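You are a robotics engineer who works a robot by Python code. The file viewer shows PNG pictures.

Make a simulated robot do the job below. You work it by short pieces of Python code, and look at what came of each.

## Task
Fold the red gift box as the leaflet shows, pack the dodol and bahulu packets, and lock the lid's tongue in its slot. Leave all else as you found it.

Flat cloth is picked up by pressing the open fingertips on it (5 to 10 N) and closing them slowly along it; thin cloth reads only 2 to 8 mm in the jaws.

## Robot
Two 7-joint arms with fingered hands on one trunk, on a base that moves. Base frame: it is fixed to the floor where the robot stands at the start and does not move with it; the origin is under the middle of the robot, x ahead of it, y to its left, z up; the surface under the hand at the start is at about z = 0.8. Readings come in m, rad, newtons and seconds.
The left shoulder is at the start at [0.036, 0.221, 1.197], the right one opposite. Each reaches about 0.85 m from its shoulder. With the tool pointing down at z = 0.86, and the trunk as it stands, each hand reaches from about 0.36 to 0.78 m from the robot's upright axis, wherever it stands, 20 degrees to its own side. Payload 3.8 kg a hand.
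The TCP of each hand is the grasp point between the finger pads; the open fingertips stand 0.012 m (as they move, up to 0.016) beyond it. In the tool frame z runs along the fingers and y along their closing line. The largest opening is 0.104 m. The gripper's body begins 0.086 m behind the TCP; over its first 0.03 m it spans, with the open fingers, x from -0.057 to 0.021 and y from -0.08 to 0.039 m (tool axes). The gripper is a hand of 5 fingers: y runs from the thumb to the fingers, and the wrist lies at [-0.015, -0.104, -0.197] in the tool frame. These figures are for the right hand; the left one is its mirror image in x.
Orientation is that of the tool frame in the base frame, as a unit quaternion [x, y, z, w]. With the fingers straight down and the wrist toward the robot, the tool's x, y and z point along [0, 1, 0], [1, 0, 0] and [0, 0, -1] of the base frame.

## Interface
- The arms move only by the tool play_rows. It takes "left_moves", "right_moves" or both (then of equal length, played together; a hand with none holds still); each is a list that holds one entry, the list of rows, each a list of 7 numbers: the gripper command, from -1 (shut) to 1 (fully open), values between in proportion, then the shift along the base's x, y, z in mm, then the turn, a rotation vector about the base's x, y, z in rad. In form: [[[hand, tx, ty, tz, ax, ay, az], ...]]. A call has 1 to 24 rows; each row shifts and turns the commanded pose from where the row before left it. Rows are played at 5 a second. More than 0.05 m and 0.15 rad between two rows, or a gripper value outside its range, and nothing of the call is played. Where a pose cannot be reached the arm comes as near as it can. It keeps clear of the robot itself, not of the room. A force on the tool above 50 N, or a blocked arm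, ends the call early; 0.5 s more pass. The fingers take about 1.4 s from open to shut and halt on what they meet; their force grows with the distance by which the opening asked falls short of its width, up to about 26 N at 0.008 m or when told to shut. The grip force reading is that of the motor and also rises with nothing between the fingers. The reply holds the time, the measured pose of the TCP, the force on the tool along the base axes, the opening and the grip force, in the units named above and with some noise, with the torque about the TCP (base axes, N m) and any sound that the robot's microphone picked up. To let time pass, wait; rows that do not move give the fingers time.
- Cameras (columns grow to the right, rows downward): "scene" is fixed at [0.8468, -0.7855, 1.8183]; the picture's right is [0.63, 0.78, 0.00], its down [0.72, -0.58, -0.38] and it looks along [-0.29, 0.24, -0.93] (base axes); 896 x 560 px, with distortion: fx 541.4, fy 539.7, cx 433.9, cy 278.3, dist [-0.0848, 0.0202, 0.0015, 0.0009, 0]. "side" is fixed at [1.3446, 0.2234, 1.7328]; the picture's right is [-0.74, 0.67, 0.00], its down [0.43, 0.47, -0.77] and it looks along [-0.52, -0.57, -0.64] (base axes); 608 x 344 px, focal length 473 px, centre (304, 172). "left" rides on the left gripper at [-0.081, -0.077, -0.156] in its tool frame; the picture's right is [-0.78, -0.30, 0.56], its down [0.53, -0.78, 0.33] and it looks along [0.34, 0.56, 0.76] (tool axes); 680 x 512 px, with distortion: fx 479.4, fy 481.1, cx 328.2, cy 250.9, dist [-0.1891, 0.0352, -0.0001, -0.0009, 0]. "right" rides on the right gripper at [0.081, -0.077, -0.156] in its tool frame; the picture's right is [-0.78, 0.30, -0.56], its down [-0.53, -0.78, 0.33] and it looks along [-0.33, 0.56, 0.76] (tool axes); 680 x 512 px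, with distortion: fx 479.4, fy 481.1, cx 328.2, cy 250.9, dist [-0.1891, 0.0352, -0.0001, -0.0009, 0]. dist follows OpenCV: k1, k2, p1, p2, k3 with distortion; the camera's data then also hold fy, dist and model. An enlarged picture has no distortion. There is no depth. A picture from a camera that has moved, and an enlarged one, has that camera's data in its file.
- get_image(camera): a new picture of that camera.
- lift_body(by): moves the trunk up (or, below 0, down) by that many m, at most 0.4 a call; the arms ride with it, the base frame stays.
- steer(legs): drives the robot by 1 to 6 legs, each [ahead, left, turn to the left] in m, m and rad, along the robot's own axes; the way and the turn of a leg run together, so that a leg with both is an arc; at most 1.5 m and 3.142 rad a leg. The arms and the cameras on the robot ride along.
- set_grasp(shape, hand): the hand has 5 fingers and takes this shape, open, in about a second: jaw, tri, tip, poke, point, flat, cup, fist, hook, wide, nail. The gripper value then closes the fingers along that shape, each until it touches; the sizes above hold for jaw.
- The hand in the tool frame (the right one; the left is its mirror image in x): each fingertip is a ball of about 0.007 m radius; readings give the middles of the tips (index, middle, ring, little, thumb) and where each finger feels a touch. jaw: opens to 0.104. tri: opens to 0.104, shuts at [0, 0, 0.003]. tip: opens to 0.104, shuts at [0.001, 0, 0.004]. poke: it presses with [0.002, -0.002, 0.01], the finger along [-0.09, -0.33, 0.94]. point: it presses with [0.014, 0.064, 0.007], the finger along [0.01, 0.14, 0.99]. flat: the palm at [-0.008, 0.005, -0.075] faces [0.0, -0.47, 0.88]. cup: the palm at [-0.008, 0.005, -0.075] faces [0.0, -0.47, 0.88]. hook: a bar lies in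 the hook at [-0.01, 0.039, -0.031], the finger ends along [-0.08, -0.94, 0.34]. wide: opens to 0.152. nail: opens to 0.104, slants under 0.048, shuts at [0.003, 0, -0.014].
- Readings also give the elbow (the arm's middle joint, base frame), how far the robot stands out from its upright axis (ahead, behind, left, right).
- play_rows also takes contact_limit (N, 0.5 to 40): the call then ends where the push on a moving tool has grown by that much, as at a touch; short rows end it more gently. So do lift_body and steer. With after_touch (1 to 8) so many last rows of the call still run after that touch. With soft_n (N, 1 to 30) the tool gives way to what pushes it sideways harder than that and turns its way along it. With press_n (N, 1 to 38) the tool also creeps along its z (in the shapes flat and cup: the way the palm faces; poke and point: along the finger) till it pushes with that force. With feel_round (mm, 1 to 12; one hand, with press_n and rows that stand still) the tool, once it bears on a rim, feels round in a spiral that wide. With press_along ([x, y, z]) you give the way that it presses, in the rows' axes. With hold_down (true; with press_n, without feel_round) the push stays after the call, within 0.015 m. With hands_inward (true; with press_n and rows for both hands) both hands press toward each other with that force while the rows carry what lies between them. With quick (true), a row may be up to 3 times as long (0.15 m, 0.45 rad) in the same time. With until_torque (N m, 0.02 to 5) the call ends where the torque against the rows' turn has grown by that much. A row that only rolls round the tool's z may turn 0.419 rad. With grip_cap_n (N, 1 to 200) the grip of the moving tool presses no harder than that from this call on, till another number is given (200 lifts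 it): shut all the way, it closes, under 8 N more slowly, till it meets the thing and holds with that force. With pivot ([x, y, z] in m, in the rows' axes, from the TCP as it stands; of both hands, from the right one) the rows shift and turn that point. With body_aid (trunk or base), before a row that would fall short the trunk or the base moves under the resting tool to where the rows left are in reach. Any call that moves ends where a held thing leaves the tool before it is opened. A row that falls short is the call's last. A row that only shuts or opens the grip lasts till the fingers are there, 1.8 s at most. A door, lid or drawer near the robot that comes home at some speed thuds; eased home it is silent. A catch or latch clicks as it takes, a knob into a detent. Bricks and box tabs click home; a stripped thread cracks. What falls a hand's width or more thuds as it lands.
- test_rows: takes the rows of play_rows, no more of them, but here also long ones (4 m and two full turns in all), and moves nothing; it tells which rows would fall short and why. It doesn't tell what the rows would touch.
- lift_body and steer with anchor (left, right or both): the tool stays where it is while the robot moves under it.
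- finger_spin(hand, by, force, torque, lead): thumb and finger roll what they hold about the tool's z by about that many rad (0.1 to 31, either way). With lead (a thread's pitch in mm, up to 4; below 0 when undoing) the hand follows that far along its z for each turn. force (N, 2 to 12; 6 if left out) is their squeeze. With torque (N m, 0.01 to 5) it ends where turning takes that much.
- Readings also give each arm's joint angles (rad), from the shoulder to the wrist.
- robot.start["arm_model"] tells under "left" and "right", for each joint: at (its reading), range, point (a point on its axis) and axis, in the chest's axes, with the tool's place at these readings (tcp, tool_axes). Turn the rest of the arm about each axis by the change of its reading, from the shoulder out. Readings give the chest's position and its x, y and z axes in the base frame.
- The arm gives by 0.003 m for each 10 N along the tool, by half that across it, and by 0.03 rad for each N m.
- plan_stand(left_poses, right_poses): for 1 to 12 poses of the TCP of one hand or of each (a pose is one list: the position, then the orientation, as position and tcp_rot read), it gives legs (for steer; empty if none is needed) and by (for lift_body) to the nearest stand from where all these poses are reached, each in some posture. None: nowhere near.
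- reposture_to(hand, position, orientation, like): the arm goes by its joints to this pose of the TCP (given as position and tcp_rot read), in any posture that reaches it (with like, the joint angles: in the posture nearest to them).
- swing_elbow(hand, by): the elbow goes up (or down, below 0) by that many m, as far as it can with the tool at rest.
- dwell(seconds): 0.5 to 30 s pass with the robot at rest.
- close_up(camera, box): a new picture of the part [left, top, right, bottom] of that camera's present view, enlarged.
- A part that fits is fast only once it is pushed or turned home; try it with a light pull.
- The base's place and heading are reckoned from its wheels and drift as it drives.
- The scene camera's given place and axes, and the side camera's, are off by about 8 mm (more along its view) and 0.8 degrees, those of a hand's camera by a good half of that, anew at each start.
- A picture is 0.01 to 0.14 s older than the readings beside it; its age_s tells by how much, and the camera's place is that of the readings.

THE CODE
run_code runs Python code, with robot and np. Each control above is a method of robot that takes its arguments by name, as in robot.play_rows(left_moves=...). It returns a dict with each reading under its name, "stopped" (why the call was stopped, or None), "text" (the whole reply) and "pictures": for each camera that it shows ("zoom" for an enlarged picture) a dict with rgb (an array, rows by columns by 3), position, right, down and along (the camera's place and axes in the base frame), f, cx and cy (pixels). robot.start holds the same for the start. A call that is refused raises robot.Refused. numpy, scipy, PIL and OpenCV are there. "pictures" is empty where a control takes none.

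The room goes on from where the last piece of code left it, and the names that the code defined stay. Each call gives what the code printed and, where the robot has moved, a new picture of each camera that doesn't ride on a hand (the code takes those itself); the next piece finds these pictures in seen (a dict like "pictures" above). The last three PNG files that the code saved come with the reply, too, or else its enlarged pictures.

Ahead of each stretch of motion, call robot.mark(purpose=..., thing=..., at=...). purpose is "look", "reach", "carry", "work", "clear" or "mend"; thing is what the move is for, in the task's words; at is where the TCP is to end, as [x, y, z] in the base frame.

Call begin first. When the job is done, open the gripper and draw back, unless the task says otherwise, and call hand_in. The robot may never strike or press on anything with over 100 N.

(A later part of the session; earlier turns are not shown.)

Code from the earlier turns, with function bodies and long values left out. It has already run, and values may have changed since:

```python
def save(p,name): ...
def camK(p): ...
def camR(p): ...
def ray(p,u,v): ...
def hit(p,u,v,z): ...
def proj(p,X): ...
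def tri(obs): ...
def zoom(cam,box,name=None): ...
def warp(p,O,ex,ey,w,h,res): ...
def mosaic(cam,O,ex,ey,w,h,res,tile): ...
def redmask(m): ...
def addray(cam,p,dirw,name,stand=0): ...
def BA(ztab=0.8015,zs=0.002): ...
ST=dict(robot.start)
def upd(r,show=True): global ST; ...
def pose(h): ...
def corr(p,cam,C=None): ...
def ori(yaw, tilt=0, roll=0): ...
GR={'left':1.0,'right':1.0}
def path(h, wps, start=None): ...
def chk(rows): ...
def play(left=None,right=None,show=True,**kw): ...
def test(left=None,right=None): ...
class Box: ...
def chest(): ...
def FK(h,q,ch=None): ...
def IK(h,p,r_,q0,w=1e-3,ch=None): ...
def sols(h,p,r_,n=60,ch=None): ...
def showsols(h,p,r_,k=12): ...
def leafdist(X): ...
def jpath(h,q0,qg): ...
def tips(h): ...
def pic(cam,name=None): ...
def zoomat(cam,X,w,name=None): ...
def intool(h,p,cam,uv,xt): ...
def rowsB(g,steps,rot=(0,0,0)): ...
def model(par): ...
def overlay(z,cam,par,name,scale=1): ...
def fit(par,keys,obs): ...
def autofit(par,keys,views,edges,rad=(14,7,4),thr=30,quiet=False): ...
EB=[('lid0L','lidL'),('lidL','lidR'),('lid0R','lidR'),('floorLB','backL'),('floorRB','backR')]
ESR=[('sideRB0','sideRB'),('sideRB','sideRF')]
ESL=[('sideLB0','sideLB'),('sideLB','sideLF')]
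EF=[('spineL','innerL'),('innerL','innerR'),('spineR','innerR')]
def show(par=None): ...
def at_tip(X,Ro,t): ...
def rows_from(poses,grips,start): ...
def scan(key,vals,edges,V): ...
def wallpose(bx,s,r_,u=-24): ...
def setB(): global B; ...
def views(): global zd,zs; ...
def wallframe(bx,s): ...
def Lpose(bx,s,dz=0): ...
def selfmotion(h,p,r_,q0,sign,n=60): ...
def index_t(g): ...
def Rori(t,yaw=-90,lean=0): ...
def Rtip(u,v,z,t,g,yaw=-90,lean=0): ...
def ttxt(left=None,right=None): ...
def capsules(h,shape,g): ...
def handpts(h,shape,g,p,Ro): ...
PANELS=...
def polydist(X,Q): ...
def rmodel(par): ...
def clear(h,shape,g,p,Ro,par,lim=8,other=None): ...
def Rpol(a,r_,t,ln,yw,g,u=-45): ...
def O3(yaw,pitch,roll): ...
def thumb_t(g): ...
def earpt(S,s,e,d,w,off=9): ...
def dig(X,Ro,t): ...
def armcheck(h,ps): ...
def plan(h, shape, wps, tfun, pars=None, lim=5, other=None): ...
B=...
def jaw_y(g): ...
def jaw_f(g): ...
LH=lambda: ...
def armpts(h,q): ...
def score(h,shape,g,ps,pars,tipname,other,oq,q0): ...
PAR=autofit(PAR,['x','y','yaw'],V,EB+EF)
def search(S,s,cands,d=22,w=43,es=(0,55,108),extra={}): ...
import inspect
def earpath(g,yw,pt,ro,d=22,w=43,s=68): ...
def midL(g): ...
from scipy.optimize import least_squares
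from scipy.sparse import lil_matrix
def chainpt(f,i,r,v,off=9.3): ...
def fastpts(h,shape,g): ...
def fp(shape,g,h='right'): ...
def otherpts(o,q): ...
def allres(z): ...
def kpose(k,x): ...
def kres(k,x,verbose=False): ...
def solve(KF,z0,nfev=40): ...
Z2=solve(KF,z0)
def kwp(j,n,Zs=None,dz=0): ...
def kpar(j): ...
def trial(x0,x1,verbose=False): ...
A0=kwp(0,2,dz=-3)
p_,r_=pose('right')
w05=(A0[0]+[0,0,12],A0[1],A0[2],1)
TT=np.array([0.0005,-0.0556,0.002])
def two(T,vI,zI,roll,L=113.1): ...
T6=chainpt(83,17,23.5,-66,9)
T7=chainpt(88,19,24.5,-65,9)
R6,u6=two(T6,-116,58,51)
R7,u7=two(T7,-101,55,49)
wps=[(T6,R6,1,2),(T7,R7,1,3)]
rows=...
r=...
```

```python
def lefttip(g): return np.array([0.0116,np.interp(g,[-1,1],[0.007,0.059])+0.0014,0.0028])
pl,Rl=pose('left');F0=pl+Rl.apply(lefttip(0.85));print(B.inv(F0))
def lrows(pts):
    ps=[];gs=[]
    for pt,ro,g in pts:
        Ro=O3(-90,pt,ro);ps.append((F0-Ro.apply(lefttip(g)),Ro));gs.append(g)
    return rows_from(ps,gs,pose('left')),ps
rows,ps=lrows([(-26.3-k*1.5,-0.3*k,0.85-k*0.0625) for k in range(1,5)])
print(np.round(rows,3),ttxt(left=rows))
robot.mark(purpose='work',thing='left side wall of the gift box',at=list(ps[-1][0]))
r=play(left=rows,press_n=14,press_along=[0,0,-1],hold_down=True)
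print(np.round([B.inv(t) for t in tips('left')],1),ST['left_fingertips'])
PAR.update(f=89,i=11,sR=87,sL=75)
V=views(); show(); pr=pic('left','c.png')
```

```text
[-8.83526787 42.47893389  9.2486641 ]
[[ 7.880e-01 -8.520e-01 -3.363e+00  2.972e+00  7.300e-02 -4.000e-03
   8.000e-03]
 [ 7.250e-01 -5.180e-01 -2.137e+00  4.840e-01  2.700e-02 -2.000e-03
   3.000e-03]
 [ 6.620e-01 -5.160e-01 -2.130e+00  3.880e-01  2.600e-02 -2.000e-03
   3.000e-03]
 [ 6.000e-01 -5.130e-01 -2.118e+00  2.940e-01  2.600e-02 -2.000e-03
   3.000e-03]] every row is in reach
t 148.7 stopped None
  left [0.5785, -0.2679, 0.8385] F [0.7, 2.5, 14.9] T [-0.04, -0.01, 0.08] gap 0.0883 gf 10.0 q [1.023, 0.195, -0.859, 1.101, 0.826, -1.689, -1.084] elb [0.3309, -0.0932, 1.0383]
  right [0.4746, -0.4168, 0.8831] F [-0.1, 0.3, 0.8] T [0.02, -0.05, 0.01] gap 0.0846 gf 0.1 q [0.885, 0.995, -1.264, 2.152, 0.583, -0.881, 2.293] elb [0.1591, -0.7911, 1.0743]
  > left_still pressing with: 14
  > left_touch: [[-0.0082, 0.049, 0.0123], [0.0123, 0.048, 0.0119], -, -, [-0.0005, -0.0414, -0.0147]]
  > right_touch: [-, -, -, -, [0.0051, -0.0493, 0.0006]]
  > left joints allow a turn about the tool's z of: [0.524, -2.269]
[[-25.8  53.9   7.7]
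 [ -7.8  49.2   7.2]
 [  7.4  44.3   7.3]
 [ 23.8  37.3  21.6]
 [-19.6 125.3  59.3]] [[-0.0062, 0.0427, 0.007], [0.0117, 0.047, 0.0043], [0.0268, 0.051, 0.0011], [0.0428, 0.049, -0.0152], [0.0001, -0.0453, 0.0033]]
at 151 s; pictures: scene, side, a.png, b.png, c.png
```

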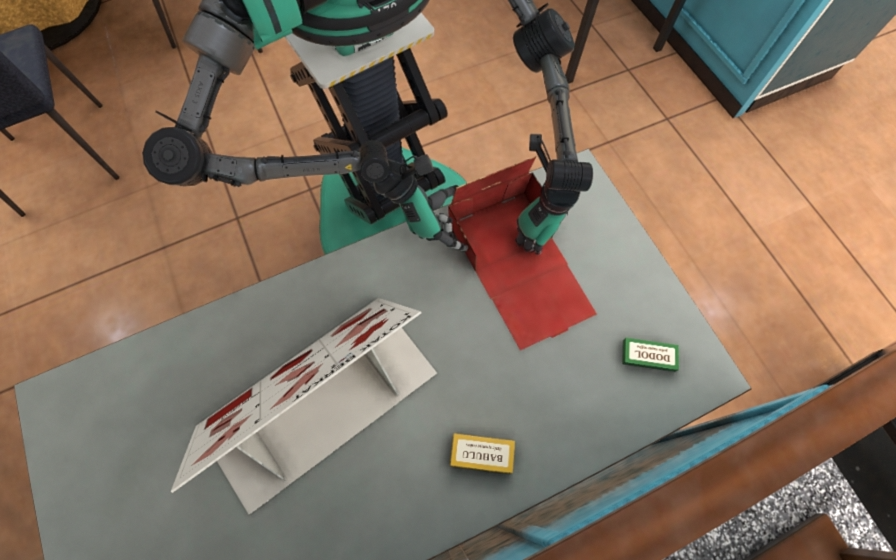

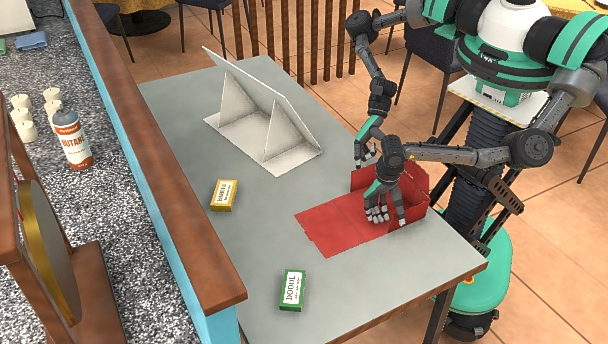

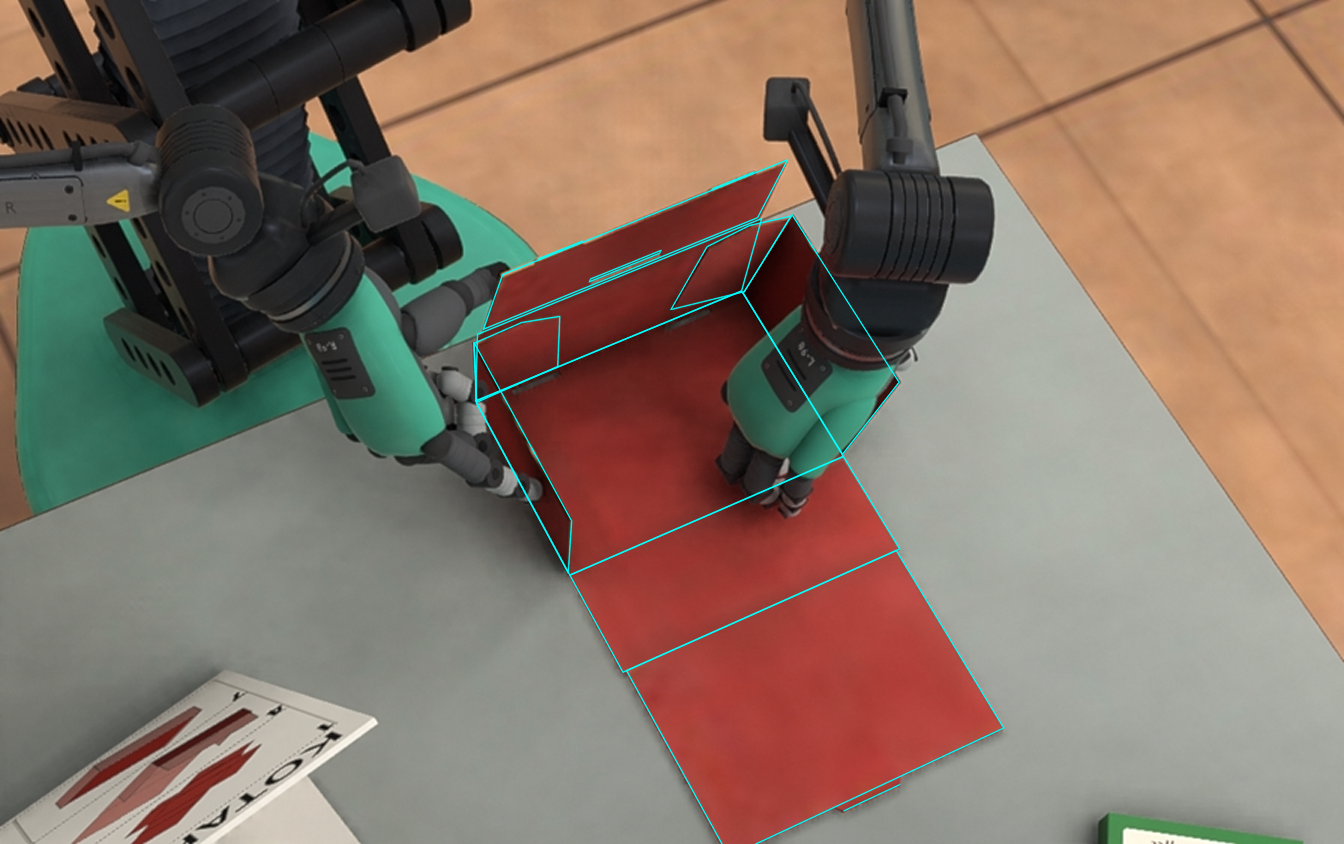

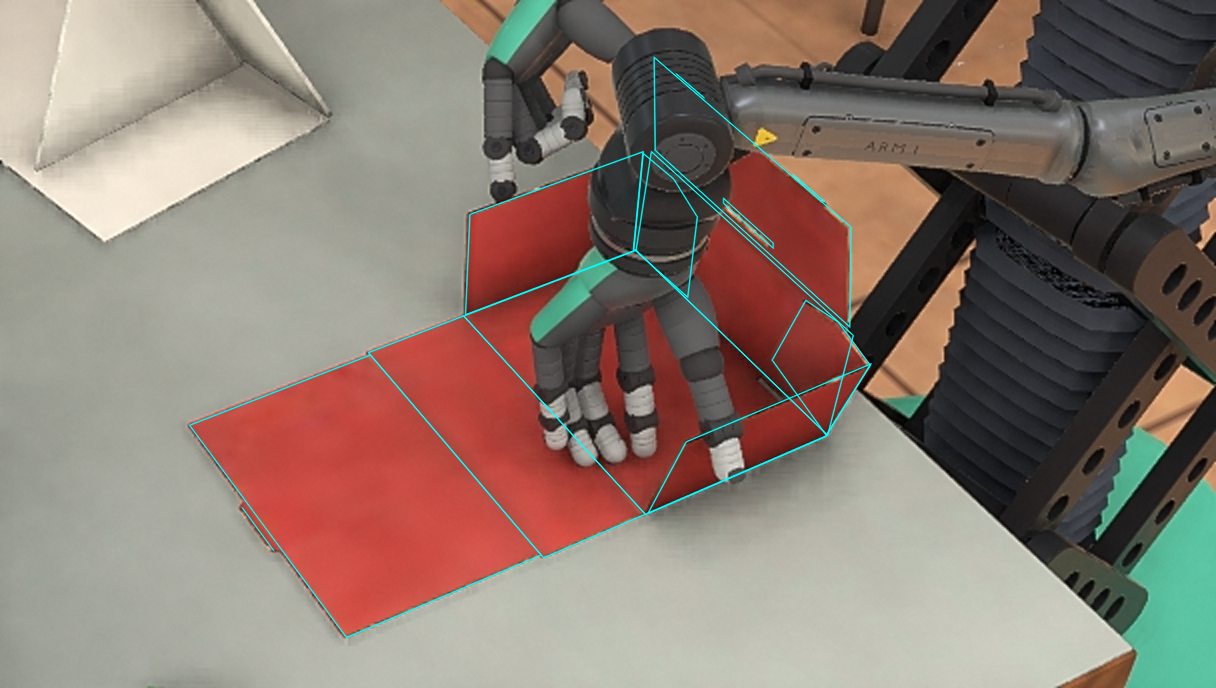

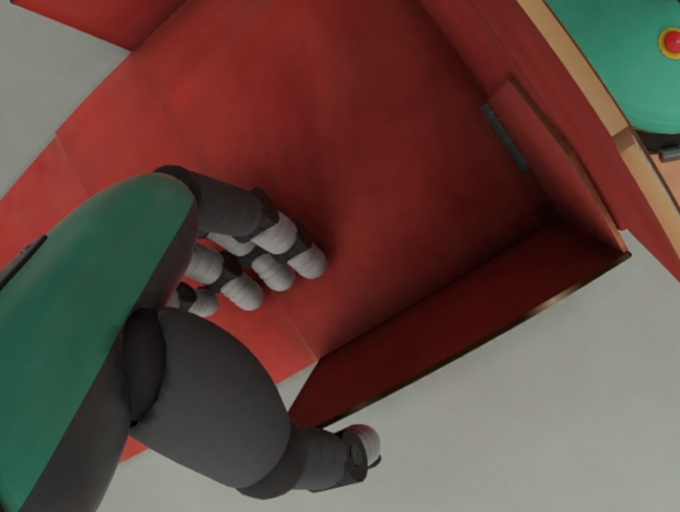

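```python
pl,Rl=pose('left');print((Rl*O3(-90,-32.3,-1.2).inv()).as_rotvec(degrees=True))
def lefttip(g): return np.array([0.0117,0.047+(g-0.6)*0.026,0.0043])
F0=pl+Rl.apply(lefttip(0.6))
rows,ps=lrows([(-32.3-k*1.35,-1.2-0.25*k,0.6-k*0.06) for k in range(1,5)])
p_,Ro=ps[-1];print('contact pt now',B.inv(pl+Rl.apply([0,-0.0414,-0.0147])).round(1),'then',B.inv(p_+Ro.apply([0,-0.0414+0.24*0.026,-0.0147])).round(1),ttxt(left=rows))
robot.mark(purpose='work',thing='left side wall of the gift box',at=list(ps[-1][0]))
r=play(left=rows,press_n=14,press_along=[0,0,-1],hold_down=True)
print(np.round([B.inv(t) for t in tips('left')],1),ST['left_fingertips'])
PAR.update(sL=88)
V=views(); show(); pr=pic('left','c.png')
```

```text
[ 1.2744264  -0.00739494  0.31684221]
contact pt now [-19.1 112.1  72.1] then [-18.8  97.3  69. ] every row is in reach
t 153.9 stopped None
  left [0.5752, -0.2764, 0.8357] F [-0.9, 0.5, 16.3] T [-0.41, 0.13, -0.05] gap 0.0671 gf 0.1 q [1.04, 0.15, -0.901, 1.058, 0.785, -1.696, -1.058] elb [0.3301, -0.1087, 1.0404]
  right [0.4744, -0.417, 0.8832] F [-0.8, 0.9, 0.7] T [0.02, -0.05, 0.04] gap 0.0863 gf 0.2 q [0.885, 0.995, -1.264, 2.15, 0.583, -0.881, 2.293] elb [0.1591, -0.7911, 1.0743]
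  > left_still pressing with: 14
  > left_touch: [[-0.0059, 0.0401, 0.0122], [0.0122, 0.0436, 0.0076], [0.0308, 0.0433, 0.0077], -, [-0.0009, -0.0384, -0.0232]]
  > right_touch: [-, -, -, -, [0.0072, -0.0474, -0.0261]]
  > left joints allow a turn about the tool's z of: [0.524, -1.92]
[[-26.   49.2   9.1]
 [-10.4  48.1   7.9]
 [  6.1  43.4   8.3]
 [ 21.4  36.5  18.1]
 [-21.1 112.8  57.7]] [[-0.0051, 0.0371, 0.0037], [0.0105, 0.0386, 0.0035], [0.0269, 0.0421, -0.0001], [0.0418, 0.0416, -0.0126], [-0.0006, -0.043, 0.0029]]
at 156 s; pictures: scene, side, a.png, b.png, c.png
```

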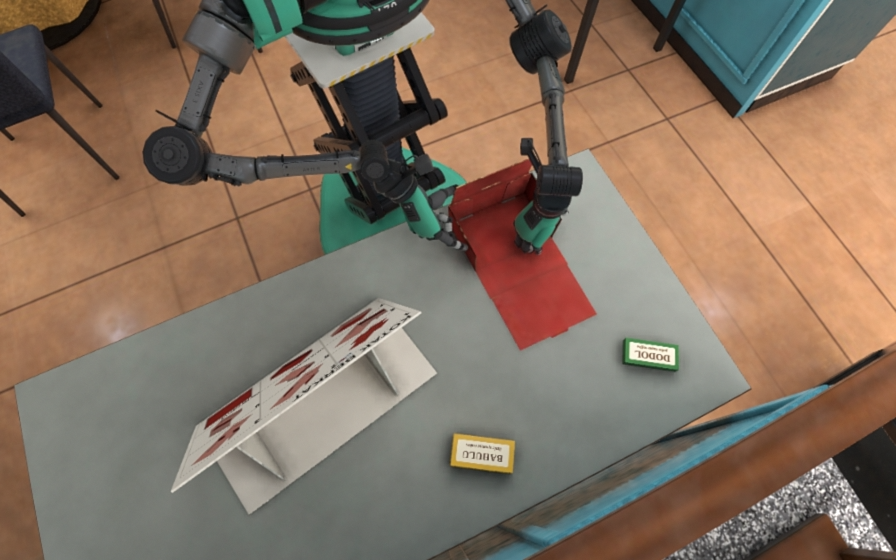

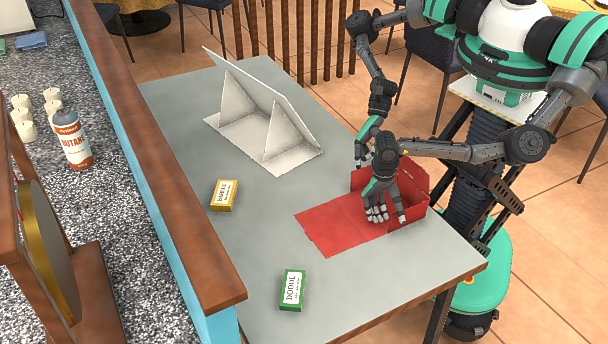

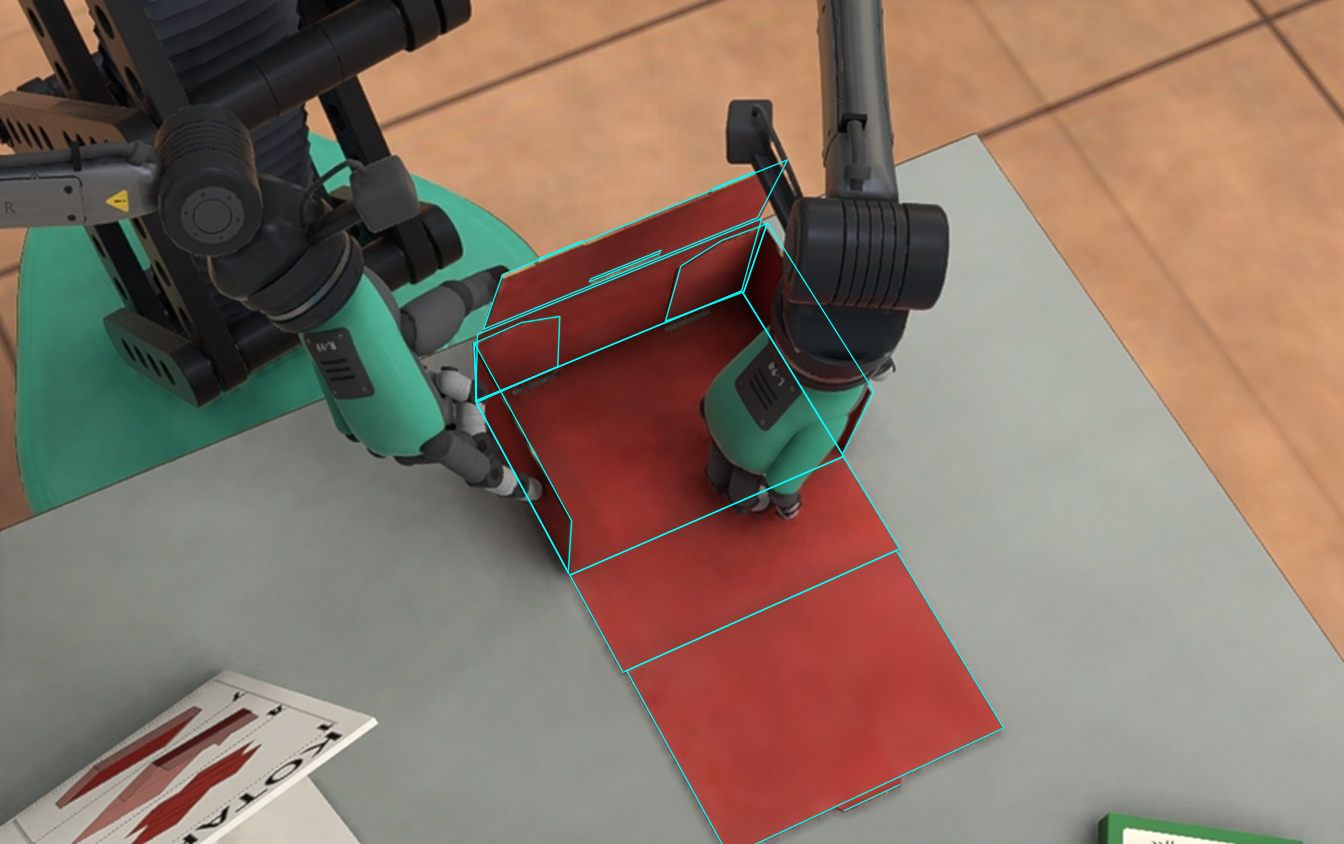

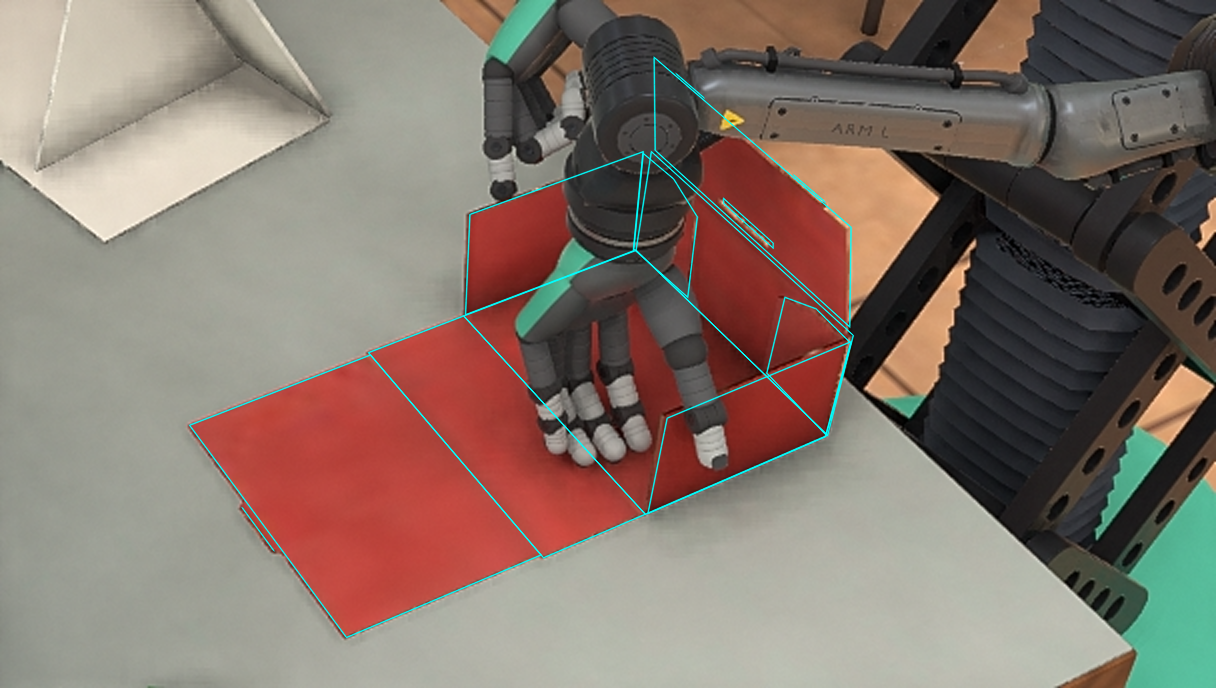

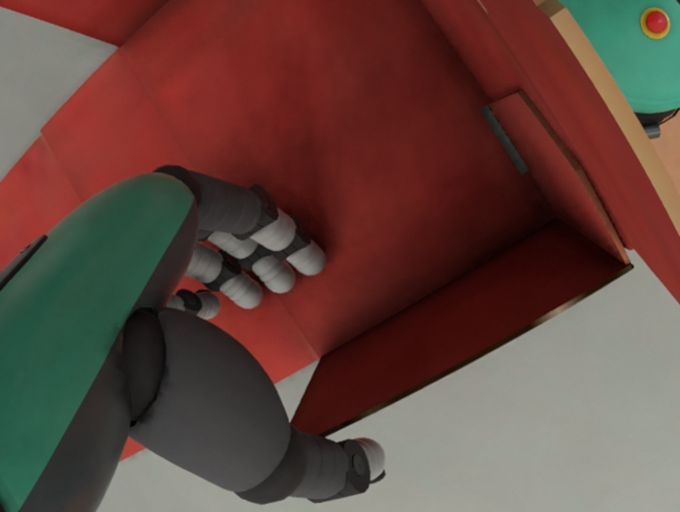

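```python
PAR.update(sL=89.5,eL=90)
OT3=otherpts(LH(),ST['left_joint angles'])
Xn,rn,nn_=fastpts('right','nail',1.0);Xn=Xn.copy()
Xn[nn_=='thb0',1]+=np.linspace(0.0036,0.0028,5);Xn[nn_=='thb1',1]+=np.linspace(0.0028,0.0012,6);rn=rn.astype(float);rn[nn_=='thb0']=np.linspace(7,8.7,5);rn[nn_=='idx0']=np.linspace(7,7.5,4)
IT=np.array([-0.0005,0.0588,0.0015])
KB=[dict(f=90,i=i,sR=90,eR=90,sL=90,eL=90,ic=int(i<=105)) for i in (12,30,50,70,88,104,118,133,148,163,173,180)]
for k in KB:
    N=rmodel(dict(PAR,**k));k['polys']={n:np.array([N[a] for a in v]) for n,v in PANELS.items() if n in('sideR','inner','back','front')}
def bpose(k,x):
    yw,pt,ro,v,r_=x;Ro=O3(yw,pt,ro);return at_tip(B(*chainpt(k['f'],k['i'],r_,v,8.6)),Ro,TT),Ro
def bres(k,x,verbose=False):
    p_,Ro=bpose(k,x);X=p_+Ro.apply(Xn);rs,ns=rn,nn_;out=[];Xb=np.array(B.inv(X[0]))
    for n,pl_ in k['polys'].items():
        d=polydist(X,pl_)*1000-rs-0.75;m=np.full(len(X),6.0)
        if n in('inner','front'): m=np.where(ns=='thb0',0.0,np.where((ns=='thb1')|(ns=='thb2'),1.5,6.0))
        if n=='sideR' and k.get('ic'): m=np.where(ns=='idx0',-0.5,np.where(ns=='idx1',0.0,5.0))
        out.append(np.linalg.norm(np.maximum(m-d,0))*3)
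    out.append(np.linalg.norm(np.maximum(9-((X[:,2]-0.8)*1000-rs),0))*2)
    Y,r2=OT3;do=((np.linalg.norm(X[:,None]-Y[None],axis=2)*1000-r2[None]).min(1)-rs)
    out.append(np.linalg.norm(np.maximum(22-do,0)))
    if k.get('ic'): out+=[(Xb[1]+100.0)*3,max(0,Xb[2]-62)+max(0,42-Xb[2]),max(0,Xb[0]+13)*2]
    else: out+=[0,0,0]
    out+=[(x[3]-np.interp(k['i'],[12,100,172],[-64,-40,-22]))*(1 if k['i']<20 else 0.2),(x[4]-np.interp(k['i'],[12,100,180],[25,30,44]))*0.8,max(0,-40-x[0]),(x[2]-49)*(k['i']<20)]
    if verbose: print(k['i'],np.round(x),'idx',Xb.round(0),'other',do.min().round(),'pen',np.round(out[:-4],1))
    return np.array(out)
def solveB(z0):
    n=5
    def allres(z):
        z=z.reshape(-1,n);o=[bres(k,x) for k,x in zip(KB,z)]
        o+=[(z[j+1]-z[j])*np.array([.2,.2,.2,.2,.3]) for j in range(len(z)-1)];return np.concatenate(o)
    nk=len(bres(KB[0],z0[0]));S=lil_matrix((len(allres(z0.ravel())),z0.size))
    for j in range(len(KB)): S[j*nk:(j+1)*nk,j*n:(j+1)*n]=1
    for j in range(len(KB)-1):
        for c in range(n): S[len(KB)*nk+j*n+c,j*n+c]=1;S[len(KB)*nk+j*n+c,(j+1)*n+c]=1
    sol=least_squares(allres,z0.ravel(),jac_sparsity=S,max_nfev=50,x_scale=10);Z=sol.x.reshape(-1,n);print(sol.cost)
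    for k,x in zip(KB,Z): bres(k,x,True)
    print(armcheck('right',[bpose(k,x) for k,x in zip(KB,Z)]));return Z
z0=np.array([[-21,-27,49,-64,25],[-23,-27,48,-62,26],[-27,-27,46,-55,27],[-33,-25,44,-46,28],[-38,-22,42,-38,29],[-40,-17,40,-33,30],[-25,5,30,-30,33],[-12,3,25,-27,36],[-7,-2,22,-25,39],[-6,-6,22,-23,42],[-6,-8,22,-22,43],[-6,-9,22,-22,44]],float)
ZB=solveB(z0)
```

```text
633.7855772433545
12 [-21. -27.  49. -64.  25.] idx [ -34. -100.   54.] other 96.0 pen [ 0.   0.   0.1  0.   0.   0.  -0.   0.   0. ]
30 [-23. -27.  48. -60.  26.] idx [ -27. -100.   54.] other 94.0 pen [0. 0. 0. 0. 0. 0. 0. 0. 0.]
50 [-27. -27.  46. -54.  27.] idx [ -19. -100.   52.] other 87.0 pen [0. 0. 0. 0. 0. 0. 0. 0. 0.]
70 [-31. -25.  42. -47.  28.] idx [ -13. -100.   48.] other 75.0 pen [ 0.  0.  0.  0.  0.  0. -0.  0.  0.]
88 [-33. -22.  36. -43.  24.] idx [ -12. -101.   44.] other 72.0 pen [ 1.1  0.   1.2  0.   0.   0.  -1.7  0.   1.9]
104 [-40. -13.  31. -28.  25.] idx [ -12. -100.   54.] other 59.0 pen [ 0.4  0.   0.   0.   0.   0.  -0.7  0.   1.7]
118 [-26.   0.  29. -31.  33.] idx [ 12. -80.  70.] other 35.0 pen [0. 0. 0. 0. 0. 0. 0. 0. 0.]
133 [-13.   3.  25. -28.  36.] idx [ 20. -55.  65.] other 22.0 pen [0. 0. 0. 0. 0. 0. 0. 0. 0.]
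148 [ -4.   7.  23. -25.  37.] idx [ 17. -33.  64.] other 22.0 pen [0.1 0.  0.  0.  0.  0.1 0.  0.  0. ]
163 [ -2.   7.  20. -24.  36.] idx [  9. -28.  58.] other 21.0 pen [1.1 0.  5.  0.  0.  2.1 0.  0.  0. ]
173 [  0.   3.  19. -26.  30.] idx [  4. -26.  53.] other 19.0 pen [ 3.2  0.  11.7  0.   0.   6.1  0.   0.   0. ]
180 [  4.  -2.  21. -25.  33.] idx [ -0. -18.  39.] other 16.0 pen [12.7  1.1 13.   0.   0.  20.   0.   0.   0. ]
([(0.37, np.float64(0.0)), (0.39, np.float64(0.0)), (0.42, np.float64(0.0)), (0.45, np.float64(0.0)), (0.49, np.float64(0.0)), (0.51, np.float64(0.0)), (0.53, np.float64(0.0)), (0.57, np.float64(0.0)), (0.58, np.float64(0.0)), (0.58, np.float64(0.0)), (0.59, np.float64(0.0)), (0.64, np.float64(0.0))], array([ 1.2 ,  0.64, -1.57,  1.88,  0.51, -1.04,  1.71]))
at 156 s; pictures: none, as the robot has not moved
```

```python
def detail(k,x,OT):
    p_,Ro=bpose(k,x);X=p_+Ro.apply(Xn);o={}
    for n,pl_ in k['polys'].items():
        d=polydist(X,pl_)*1000-rn-0.75
        if n in('inner','front'): d=d[nn_!='thb0'];nm=nn_[nn_!='thb0']
        else: nm=nn_
        o[n]=(round(float(d.min()),1),str(nm[d.argmin()]))
    Y,r2=OT;D=np.linalg.norm(X[:,None]-Y[None],axis=2)*1000-r2[None]-rn[:,None];a,b=np.unravel_index(D.argmin(),D.shape)
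    o['other']=(round(float(D.min())),str(nn_[a]),B.inv(Y[b]).round(0).tolist());return o
RLb=O3(-90,-22,-2);pLb=tips('left')[1]-RLb.apply([0.011,0.05,0.0035])
OT4=otherpts(('left','jaw',0.6,pLb,RLb),IK('left',pLb,RLb,ST['left_joint angles'])[0])
for x in ([-5,-6,20,-22,42],[-5,-6,30,-22,42],[-5,-6,10,-35,42],[-12,-6,15,-25,42],[-12,-9,15,-25,42],[-5,-9,20,-35,42],[-5,-12,20,-35,42],[-12,-12,10,-30,48]):
    d=detail(KB[-1],x,OT3);print(x,d['sideR'],d['inner'],d['back'],d['other'],'| leaned back',detail(KB[-1],x,OT4)['other'])
```

```text
[-5, -6, 20, -22, 42] (-7.8, 'lit2') (-2.2, 'thb1') (13.9, 'idx0') (3, 'cam', [-99.0, 43.0, 214.0]) | leaned back (50, 'idx0', [-10.0, 31.0, 38.0])
[-5, -6, 30, -22, 42] (-8.9, 'lit2') (-2.7, 'thb1') (13.9, 'idx0') (33, 'cam', [-99.0, 43.0, 214.0]) | leaned back (50, 'idx0', [-10.0, 31.0, 38.0])
[-5, -6, 10, -35, 42] (-8.5, 'lit1') (-1.7, 'thb1') (14.0, 'idx0') (-14, 'cam', [-99.0, 43.0, 214.0]) | leaned back (44, 'cam', [-97.0, 105.0, 206.0])
[-12, -6, 15, -25, 42] (-7.9, 'lit1') (-2.7, 'thb1') (14.2, 'idx0') (-11, 'cam', [-99.0, 43.0, 214.0]) | leaned back (49, 'cam', [-97.0, 105.0, 206.0])
[-12, -9, 15, -25, 42] (-8.2, 'lit1') (-1.6, 'thb1') (8.5, 'idx0') (-12, 'cam', [-99.0, 43.0, 214.0]) | leaned back (50, 'cam', [-97.0, 105.0, 206.0])
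[-5, -9, 20, -35, 42] (-8.2, 'ring2') (-1.0, 'thb1') (8.1, 'idx0') (14, 'cam', [-99.0, 43.0, 214.0]) | leaned back (63, 'idx1', [-10.0, 31.0, 38.0])
[-5, -12, 20, -35, 42] (-8.4, 'ring2') (0.2, 'thb1') (2.6, 'idx0') (14, 'cam', [-99.0, 43.0, 214.0]) | leaned back (64, 'idx1', [-10.0, 31.0, 38.0])
[-12, -12, 10, -30, 48] (-8.4, 'lit1') (0.1, 'thb1') (-1.2, 'idx0') (-22, 'cam', [-99.0, 43.0, 214.0]) | leaned back (39, 'cam', [-97.0, 105.0, 206.0])
at 156 s; pictures: none, as the robot has not moved
```

```python
KBall=KB;KB=[dict(k) for k in KBall[:7]];KB[6]['i']=120
N=rmodel(dict(PAR,f=90,i=120,sR=90,eR=90));KB[6]['polys']={n:np.array([N[a] for a in v]) for n,v in PANELS.items() if n in('sideR','inner','back','front')}
for k in KB: k['ic']=int(k['i']<=88)
_b=bres
def bres(k,x,verbose=False):
    o=_b(k,x,verbose);o[-4]=(x[3]-np.interp(k['i'],[12,88,120],[-64,-46,-46]))*(1 if k['i']<20 else 0.25);o[-3]=(x[4]-np.interp(k['i'],[12,88,120],[25,27,31]))*1.2
    o[-1]=(x[2]-49)*(1 if k['i']<20 else 0.15);return o
z0=ZB[:7].copy();z0[5]=[-36,-15,42,-44,29];z0[6]=[-36,-8,42,-44,31]
ZB=solveB(z0)
```

```text
16.20807125871098
12 [-21. -27.  49. -64.  25.] idx [ -34. -100.   54.] other 96.0 pen [ 0.  0.  0.  0.  0.  0. -0.  0.  0.]
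30 [-24. -26.  49. -59.  25.] idx [ -27. -100.   55.] other 94.0 pen [ 0.  0.  0.  0.  0.  0. -0.  0.  0.]
50 [-26. -26.  50. -55.  26.] idx [ -19. -100.   52.] other 88.0 pen [ 0.  0.  0.  0.  0.  0. -0.  0.  0.]
70 [-29. -26.  51. -50.  26.] idx [ -13. -100.   46.] other 78.0 pen [ 0.  0.  0.  0.  0.  0. -0.  0.  0.]
88 [-32. -25.  53. -46.  24.] idx [ -12. -100.   39.] other 74.0 pen [ 1.3  0.   0.   0.   0.   0.  -1.4  2.5  2.2]
104 [-35. -24.  51. -47.  29.] idx [  -8. -105.   33.] other 69.0 pen [0. 0. 0. 0. 0. 0. 0. 0. 0.]
120 [-35. -24.  50. -46.  31.] idx [  -7. -105.   23.] other 69.0 pen [0. 0. 0. 0. 0. 0. 0. 0. 0.]
([(0.37, np.float64(0.0)), (0.38, np.float64(0.0)), (0.4, np.float64(0.0)), (0.42, np.float64(0.0)), (0.42, np.float64(0.0)), (0.41, np.float64(0.0)), (0.42, np.float64(0.0))], array([ 0.79,  0.84, -1.25,  2.04,  0.25, -1.02,  2.58]))
at 156 s; pictures: none, as the robot has not moved
```

```python
ZB[4]=[-32,-25,52,-46,26]
ps=[bpose(k,x) for k,x in zip(KB,ZB)]
rows=path('right',[(p_,Ro,1,n) for (p_,Ro),n in zip(ps[1:],(2,2,2,2,2,2))])
print(chk(rows),ttxt(right=rows))
for i in (70,80,90,100,110): print(i,clear('left','jaw',GR['left'],*pose('left'),dict(PAR,f=90,i=i),14))
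if 'every row' in ttxt(right=rows):
    robot.mark(purpose='work',thing='inner front panel of the gift box',at=list(ps[-1][0]))
    r=play(right=rows)
    print(np.round([B.inv(t) for t in tips('right')],1),ST['right_fingertips'])
    PAR.update(f=90,i=120,sR=89)
    V=views(); show(); pr=pic('right','c.png')
```

```text
(12, np.float64(5.1), np.float64(0.03)) every row is in reach
70 thb0-sideL:1 thb1-sideL:-1 thb2-sideL:13 lit0-back:13 mid0-back:3 mid1-back:8 ring0-back:-1 ring1-back:9 idx0-table:0 idx1-table:11 mid0-table:-1 mid1-table:7 ring0-table:1 ring1-table:11
80 thb0-sideL:1 thb1-sideL:-1 thb2-sideL:13 palm-inner:11 lit0-back:13 mid0-back:3 mid1-back:8 ring0-back:-1 ring1-back:9 idx0-table:0 idx1-table:11 mid0-table:-1 mid1-table:7 ring0-table:1 ring1-table:11
90 thb0-sideL:1 thb1-sideL:-1 thb2-sideL:13 idx2-inner:10 palm-inner:9 lit0-back:13 mid0-back:3 mid1-back:8 ring0-back:-1 ring1-back:9 idx0-table:0 idx1-table:11 mid0-table:-1 mid1-table:7 ring0-table:1 ring1-table:11
100 thb0-sideL:1 thb1-sideL:-1 thb2-sideL:13 idx2-inner:11 lit0-back:13 mid0-back:3 mid1-back:8 ring0-back:-1 ring1-back:9 idx0-table:0 idx1-table:11 mid0-table:-1 mid1-table:7 ring0-table:1 ring1-table:11
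110 thb0-sideL:1 thb1-sideL:-1 thb2-sideL:13 lit0-back:13 mid0-back:3 mid1-back:8 ring0-back:-1 ring1-back:9 idx0-table:0 idx1-table:11 mid0-table:-1 mid1-table:7 ring0-table:1 ring1-table:11
t 161.0 stopped None
  left [0.5752, -0.2754, 0.838] F [2.1, 1.3, 13.9] T [-0.3, 0.09, 0.01] gap 0.071 gf 0.0 q [1.045, 0.152, -0.897, 1.065, 0.784, -1.709, -1.052] elb [0.3334, -0.1033, 1.0417]
  right [0.5077, -0.4197, 0.8528] F [0.0, -0.6, 4.7] T [0.18, 0.1, 0.05] gap 0.0863 gf 0.2 q [0.799, 0.848, -1.257, 2.049, 0.278, -1.007, 2.574] elb [0.1732, -0.7601, 1.0375]
  > left_still pressing with: 14
  > left_touch: [[-0.0047, 0.0454, 0.0119], [0.0102, 0.0472, 0.0095], -, -, -]
  > right_touch: [-, -, -, -, [-0.0006, -0.0614, 0.0064]]
  > right joints allow a turn about the tool's z of: [1.745, -1.047]
[[  -5.7 -106.7   25.7]
 [ -70.2 -116.7   73.5]
 [ -84.5 -126.5   68.4]
 [ -93.6 -136.2   64.8]
 [ -92.3  -46.7   77.3]] [[0.0008, 0.0593, 0.0026], [-0.0092, -0.004, -0.0468], [-0.025, -0.0076, -0.0547], [-0.0366, -0.008, -0.0622], [0.0038, -0.0579, 0.0014]]
at 163 s; pictures: scene, side, a.png, b.png, c.png
```

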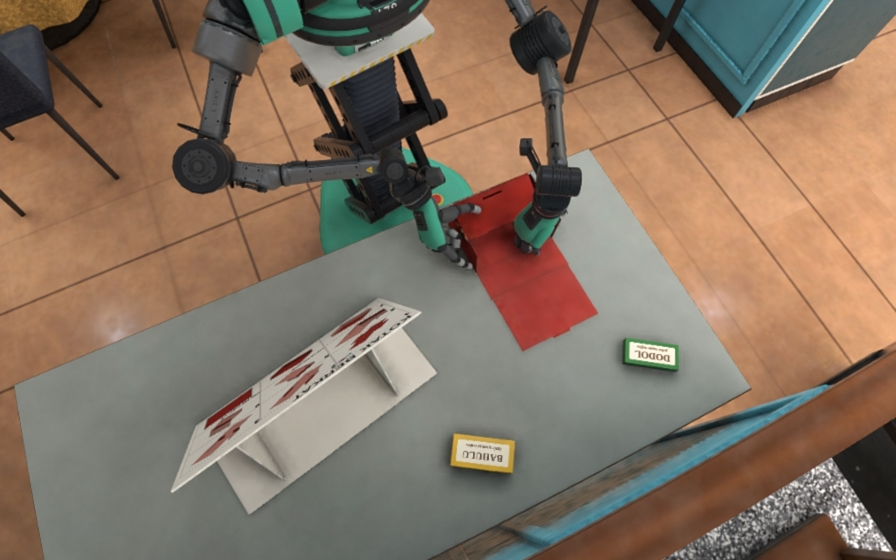

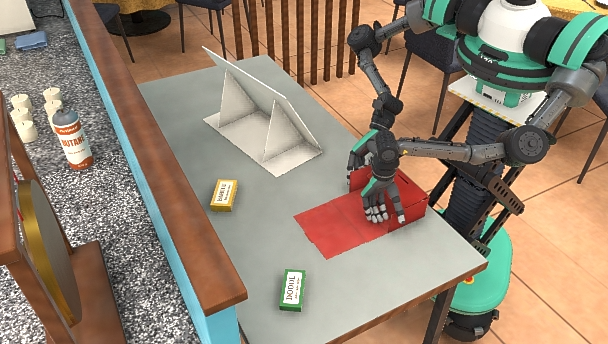

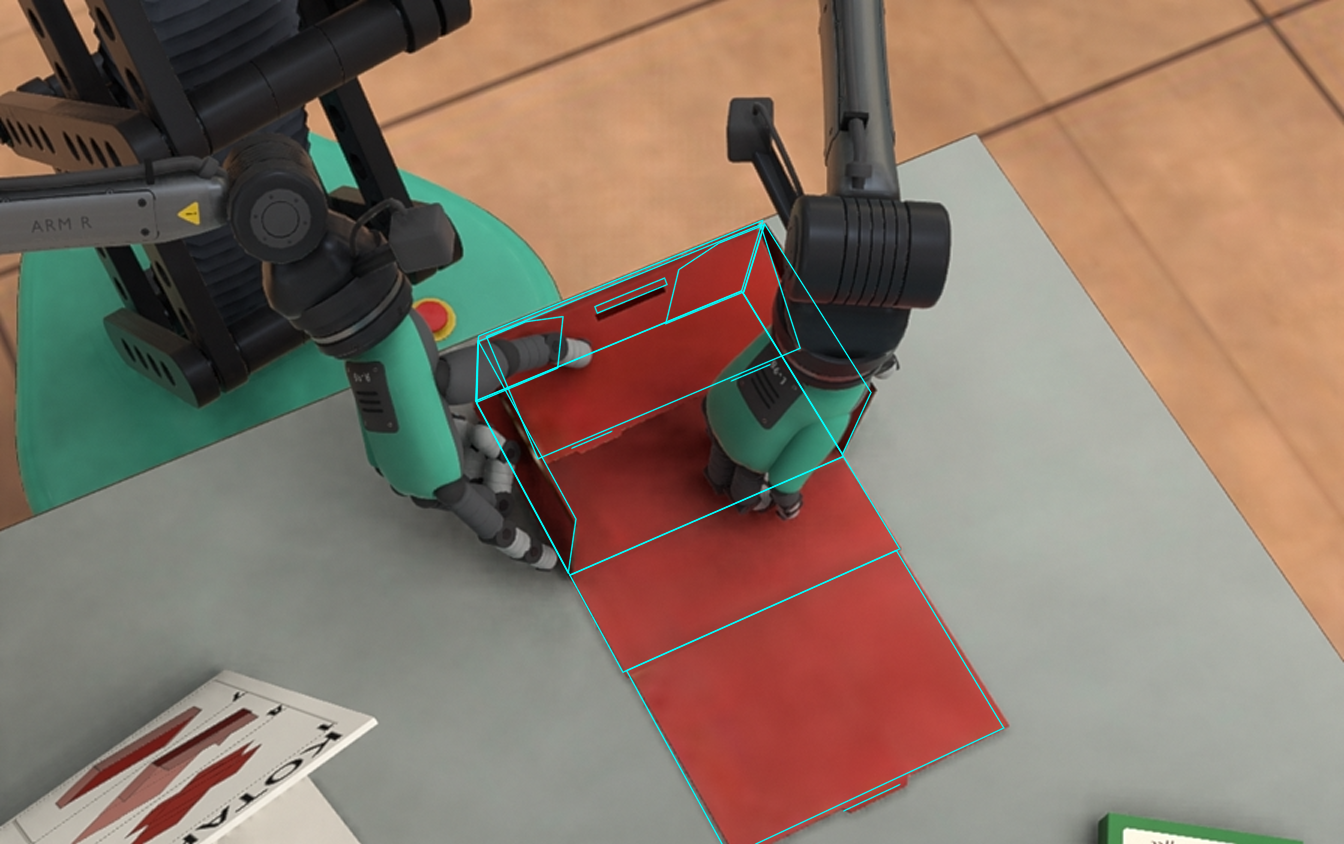

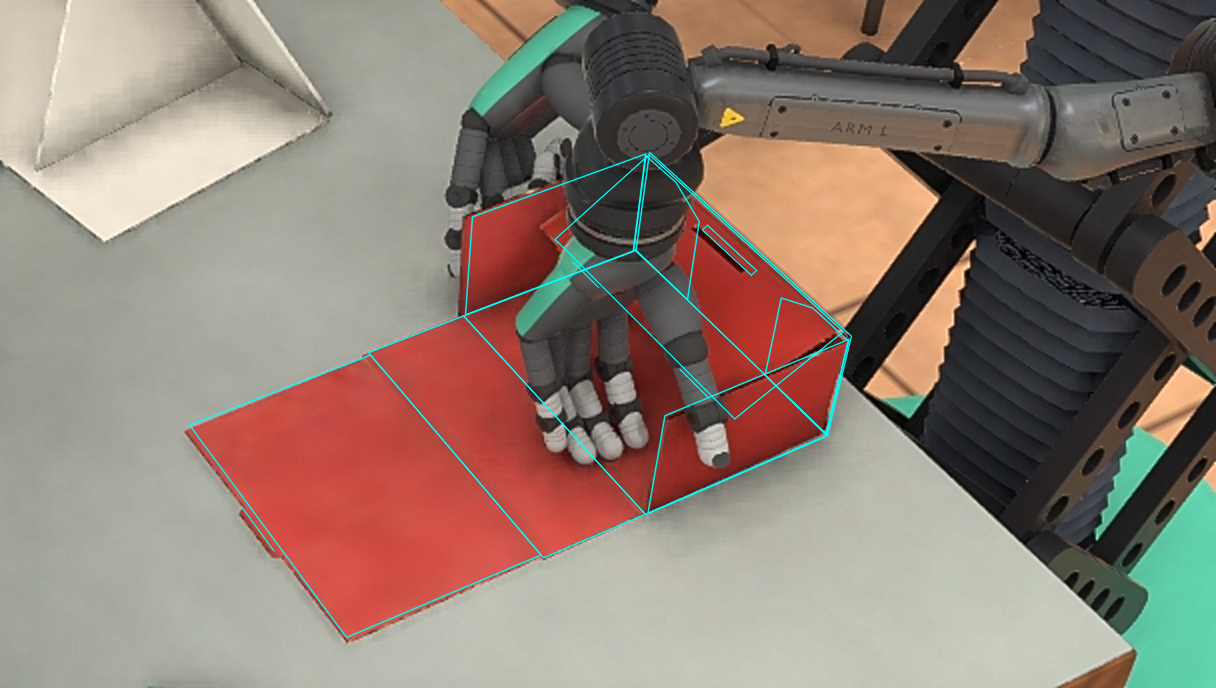

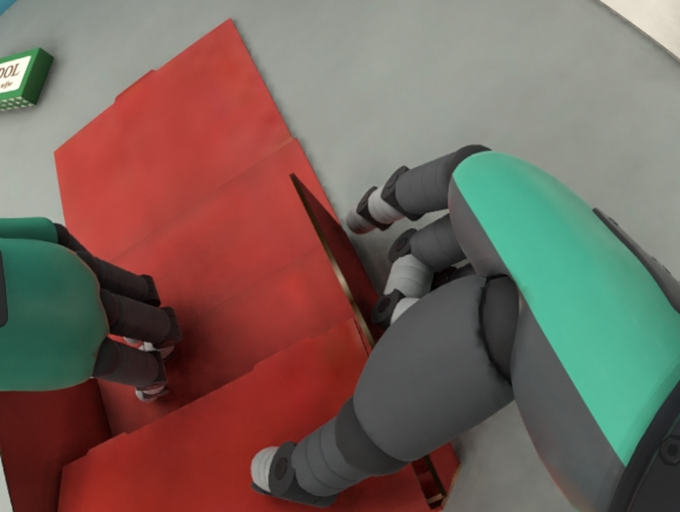

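```python
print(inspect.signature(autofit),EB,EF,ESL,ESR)
a=zoomat('scene',B(-110,-75,70),110);b=zoomat('scene',B(-110,75,70),110);c=zoomat('side',B(-100,80,60),90);d=pic('left')
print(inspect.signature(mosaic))
from PIL import Image
def mos(ps,name,w=700):
    ims=[Image.fromarray(np.asarray(p['rgb']).astype('uint8')) for p in ps];ims=[im.resize((w,int(w*im.height/im.width))) for im in ims]
    H=max(im.height for im in ims);M=Image.new('RGB',(2*w,H*((len(ims)+1)//2)))
    for k,im in enumerate(ims): M.paste(im,((k%2)*w,(k//2)*H))
    M.save(name)
mos([a,b,c,d],'c.png')
```

```text
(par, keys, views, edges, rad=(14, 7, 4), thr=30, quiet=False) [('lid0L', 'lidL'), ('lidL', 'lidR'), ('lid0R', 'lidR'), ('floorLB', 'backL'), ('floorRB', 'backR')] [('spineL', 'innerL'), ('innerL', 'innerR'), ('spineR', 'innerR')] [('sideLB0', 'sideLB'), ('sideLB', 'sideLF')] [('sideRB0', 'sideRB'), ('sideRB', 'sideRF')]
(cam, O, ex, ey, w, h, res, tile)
at 165 s; pictures: c.png
```

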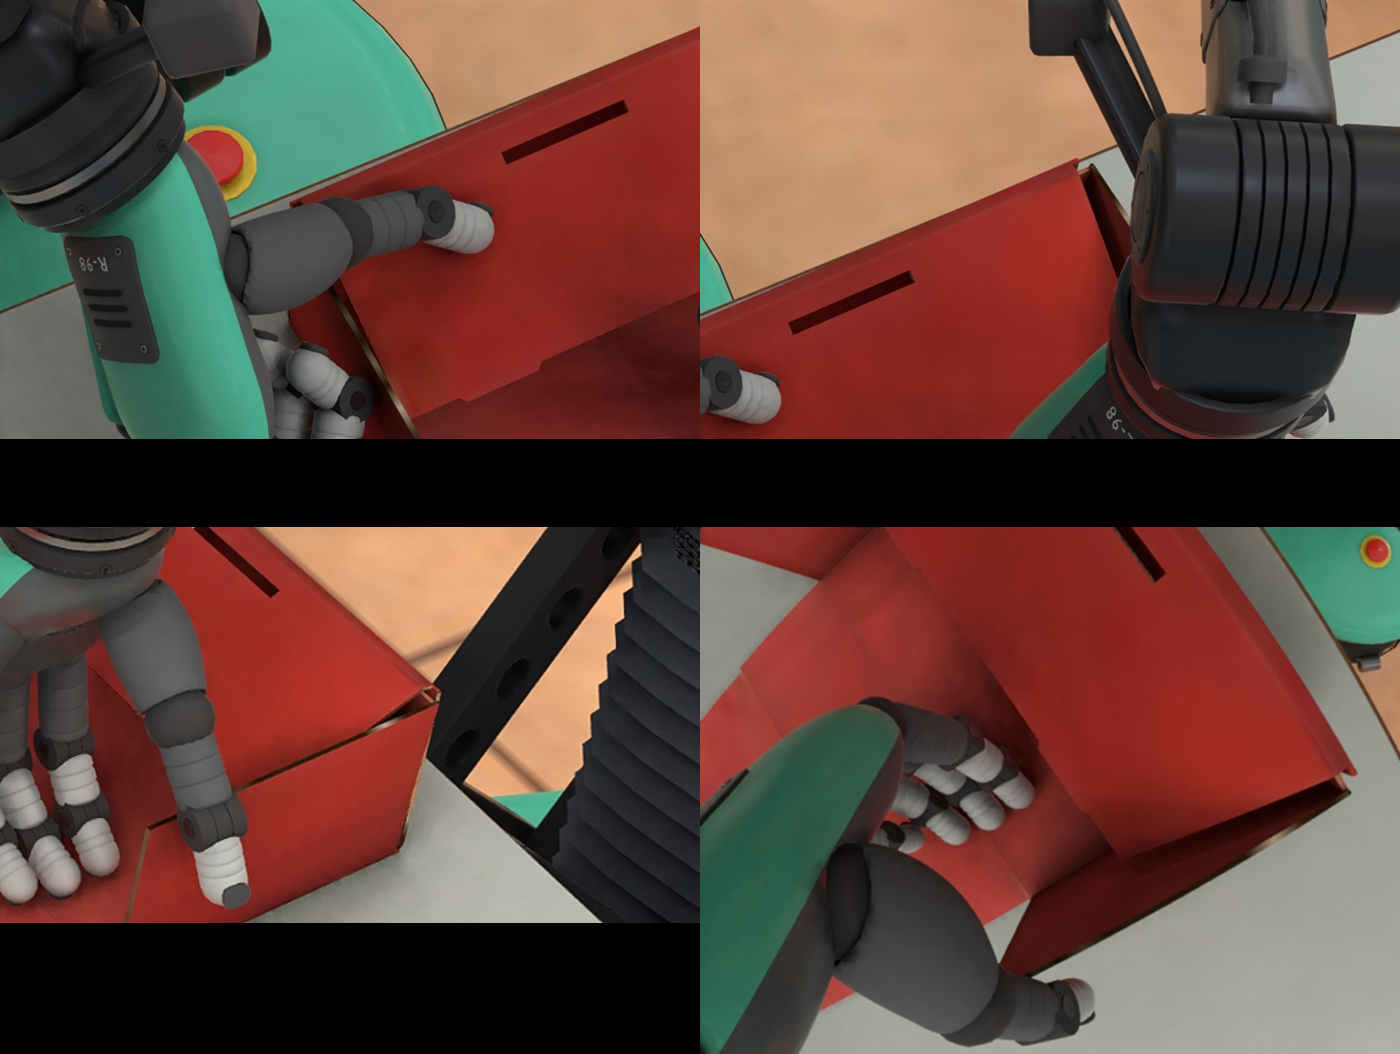

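```python
p1=autofit(dict(PAR,i=106),['x','y','yaw'],V,EB);PAR.update({k:p1[k] for k in('x','y','yaw')});setB()
p2=autofit(dict(PAR,i=106),['sL'],V,ESL);p3=autofit(dict(PAR,i=106),['sR'],V,ESR)
print(p1,p2['sL'],p3['sR'])
PAR.update(i=107,f=89,sL=p2['sL'],sR=p3['sR'])
show();overlay(pic('left'),'left',PAR,'c.png',2)
print(np.round([B.inv(t) for t in tips('right')],1))
```

```text
{'x': 0.5828, 'y': -0.3548, 'yaw': -12.9, 'sL': 89.5, 'sR': 89.0, 'eL': 90.0, 'eR': 90.0, 'f': 90.0, 'i': 106.0} n 115 med 0.27
{'x': 0.5828, 'y': -0.3548, 'yaw': -12.9, 'sL': 98.0, 'sR': 89.0, 'eL': 90.0, 'eR': 90.0, 'f': 90.0, 'i': 106.0} n 17 med 0.91
{'x': 0.5828, 'y': -0.3548, 'yaw': -12.9, 'sL': 89.5, 'sR': 86.9, 'eL': 90.0, 'eR': 90.0, 'f': 90.0, 'i': 106.0} n 24 med 0.57
{'x': 0.5827899719975932, 'y': -0.3548193874090003, 'yaw': -12.854234766398813, 'sL': 89.5, 'sR': 89, 'eL': 90, 'eR': 90, 'f': 90, 'i': 106} 98.04519611569194 86.89657526814473
[[ -11.  -105.8   25.7]
 [ -75.7 -114.5   73.5]
 [ -90.2 -124.    68.4]
 [ -99.5 -133.5   64.8]
 [ -96.3  -44.1   77.3]]
at 167 s; pictures: a.png, b.png, c.png
```

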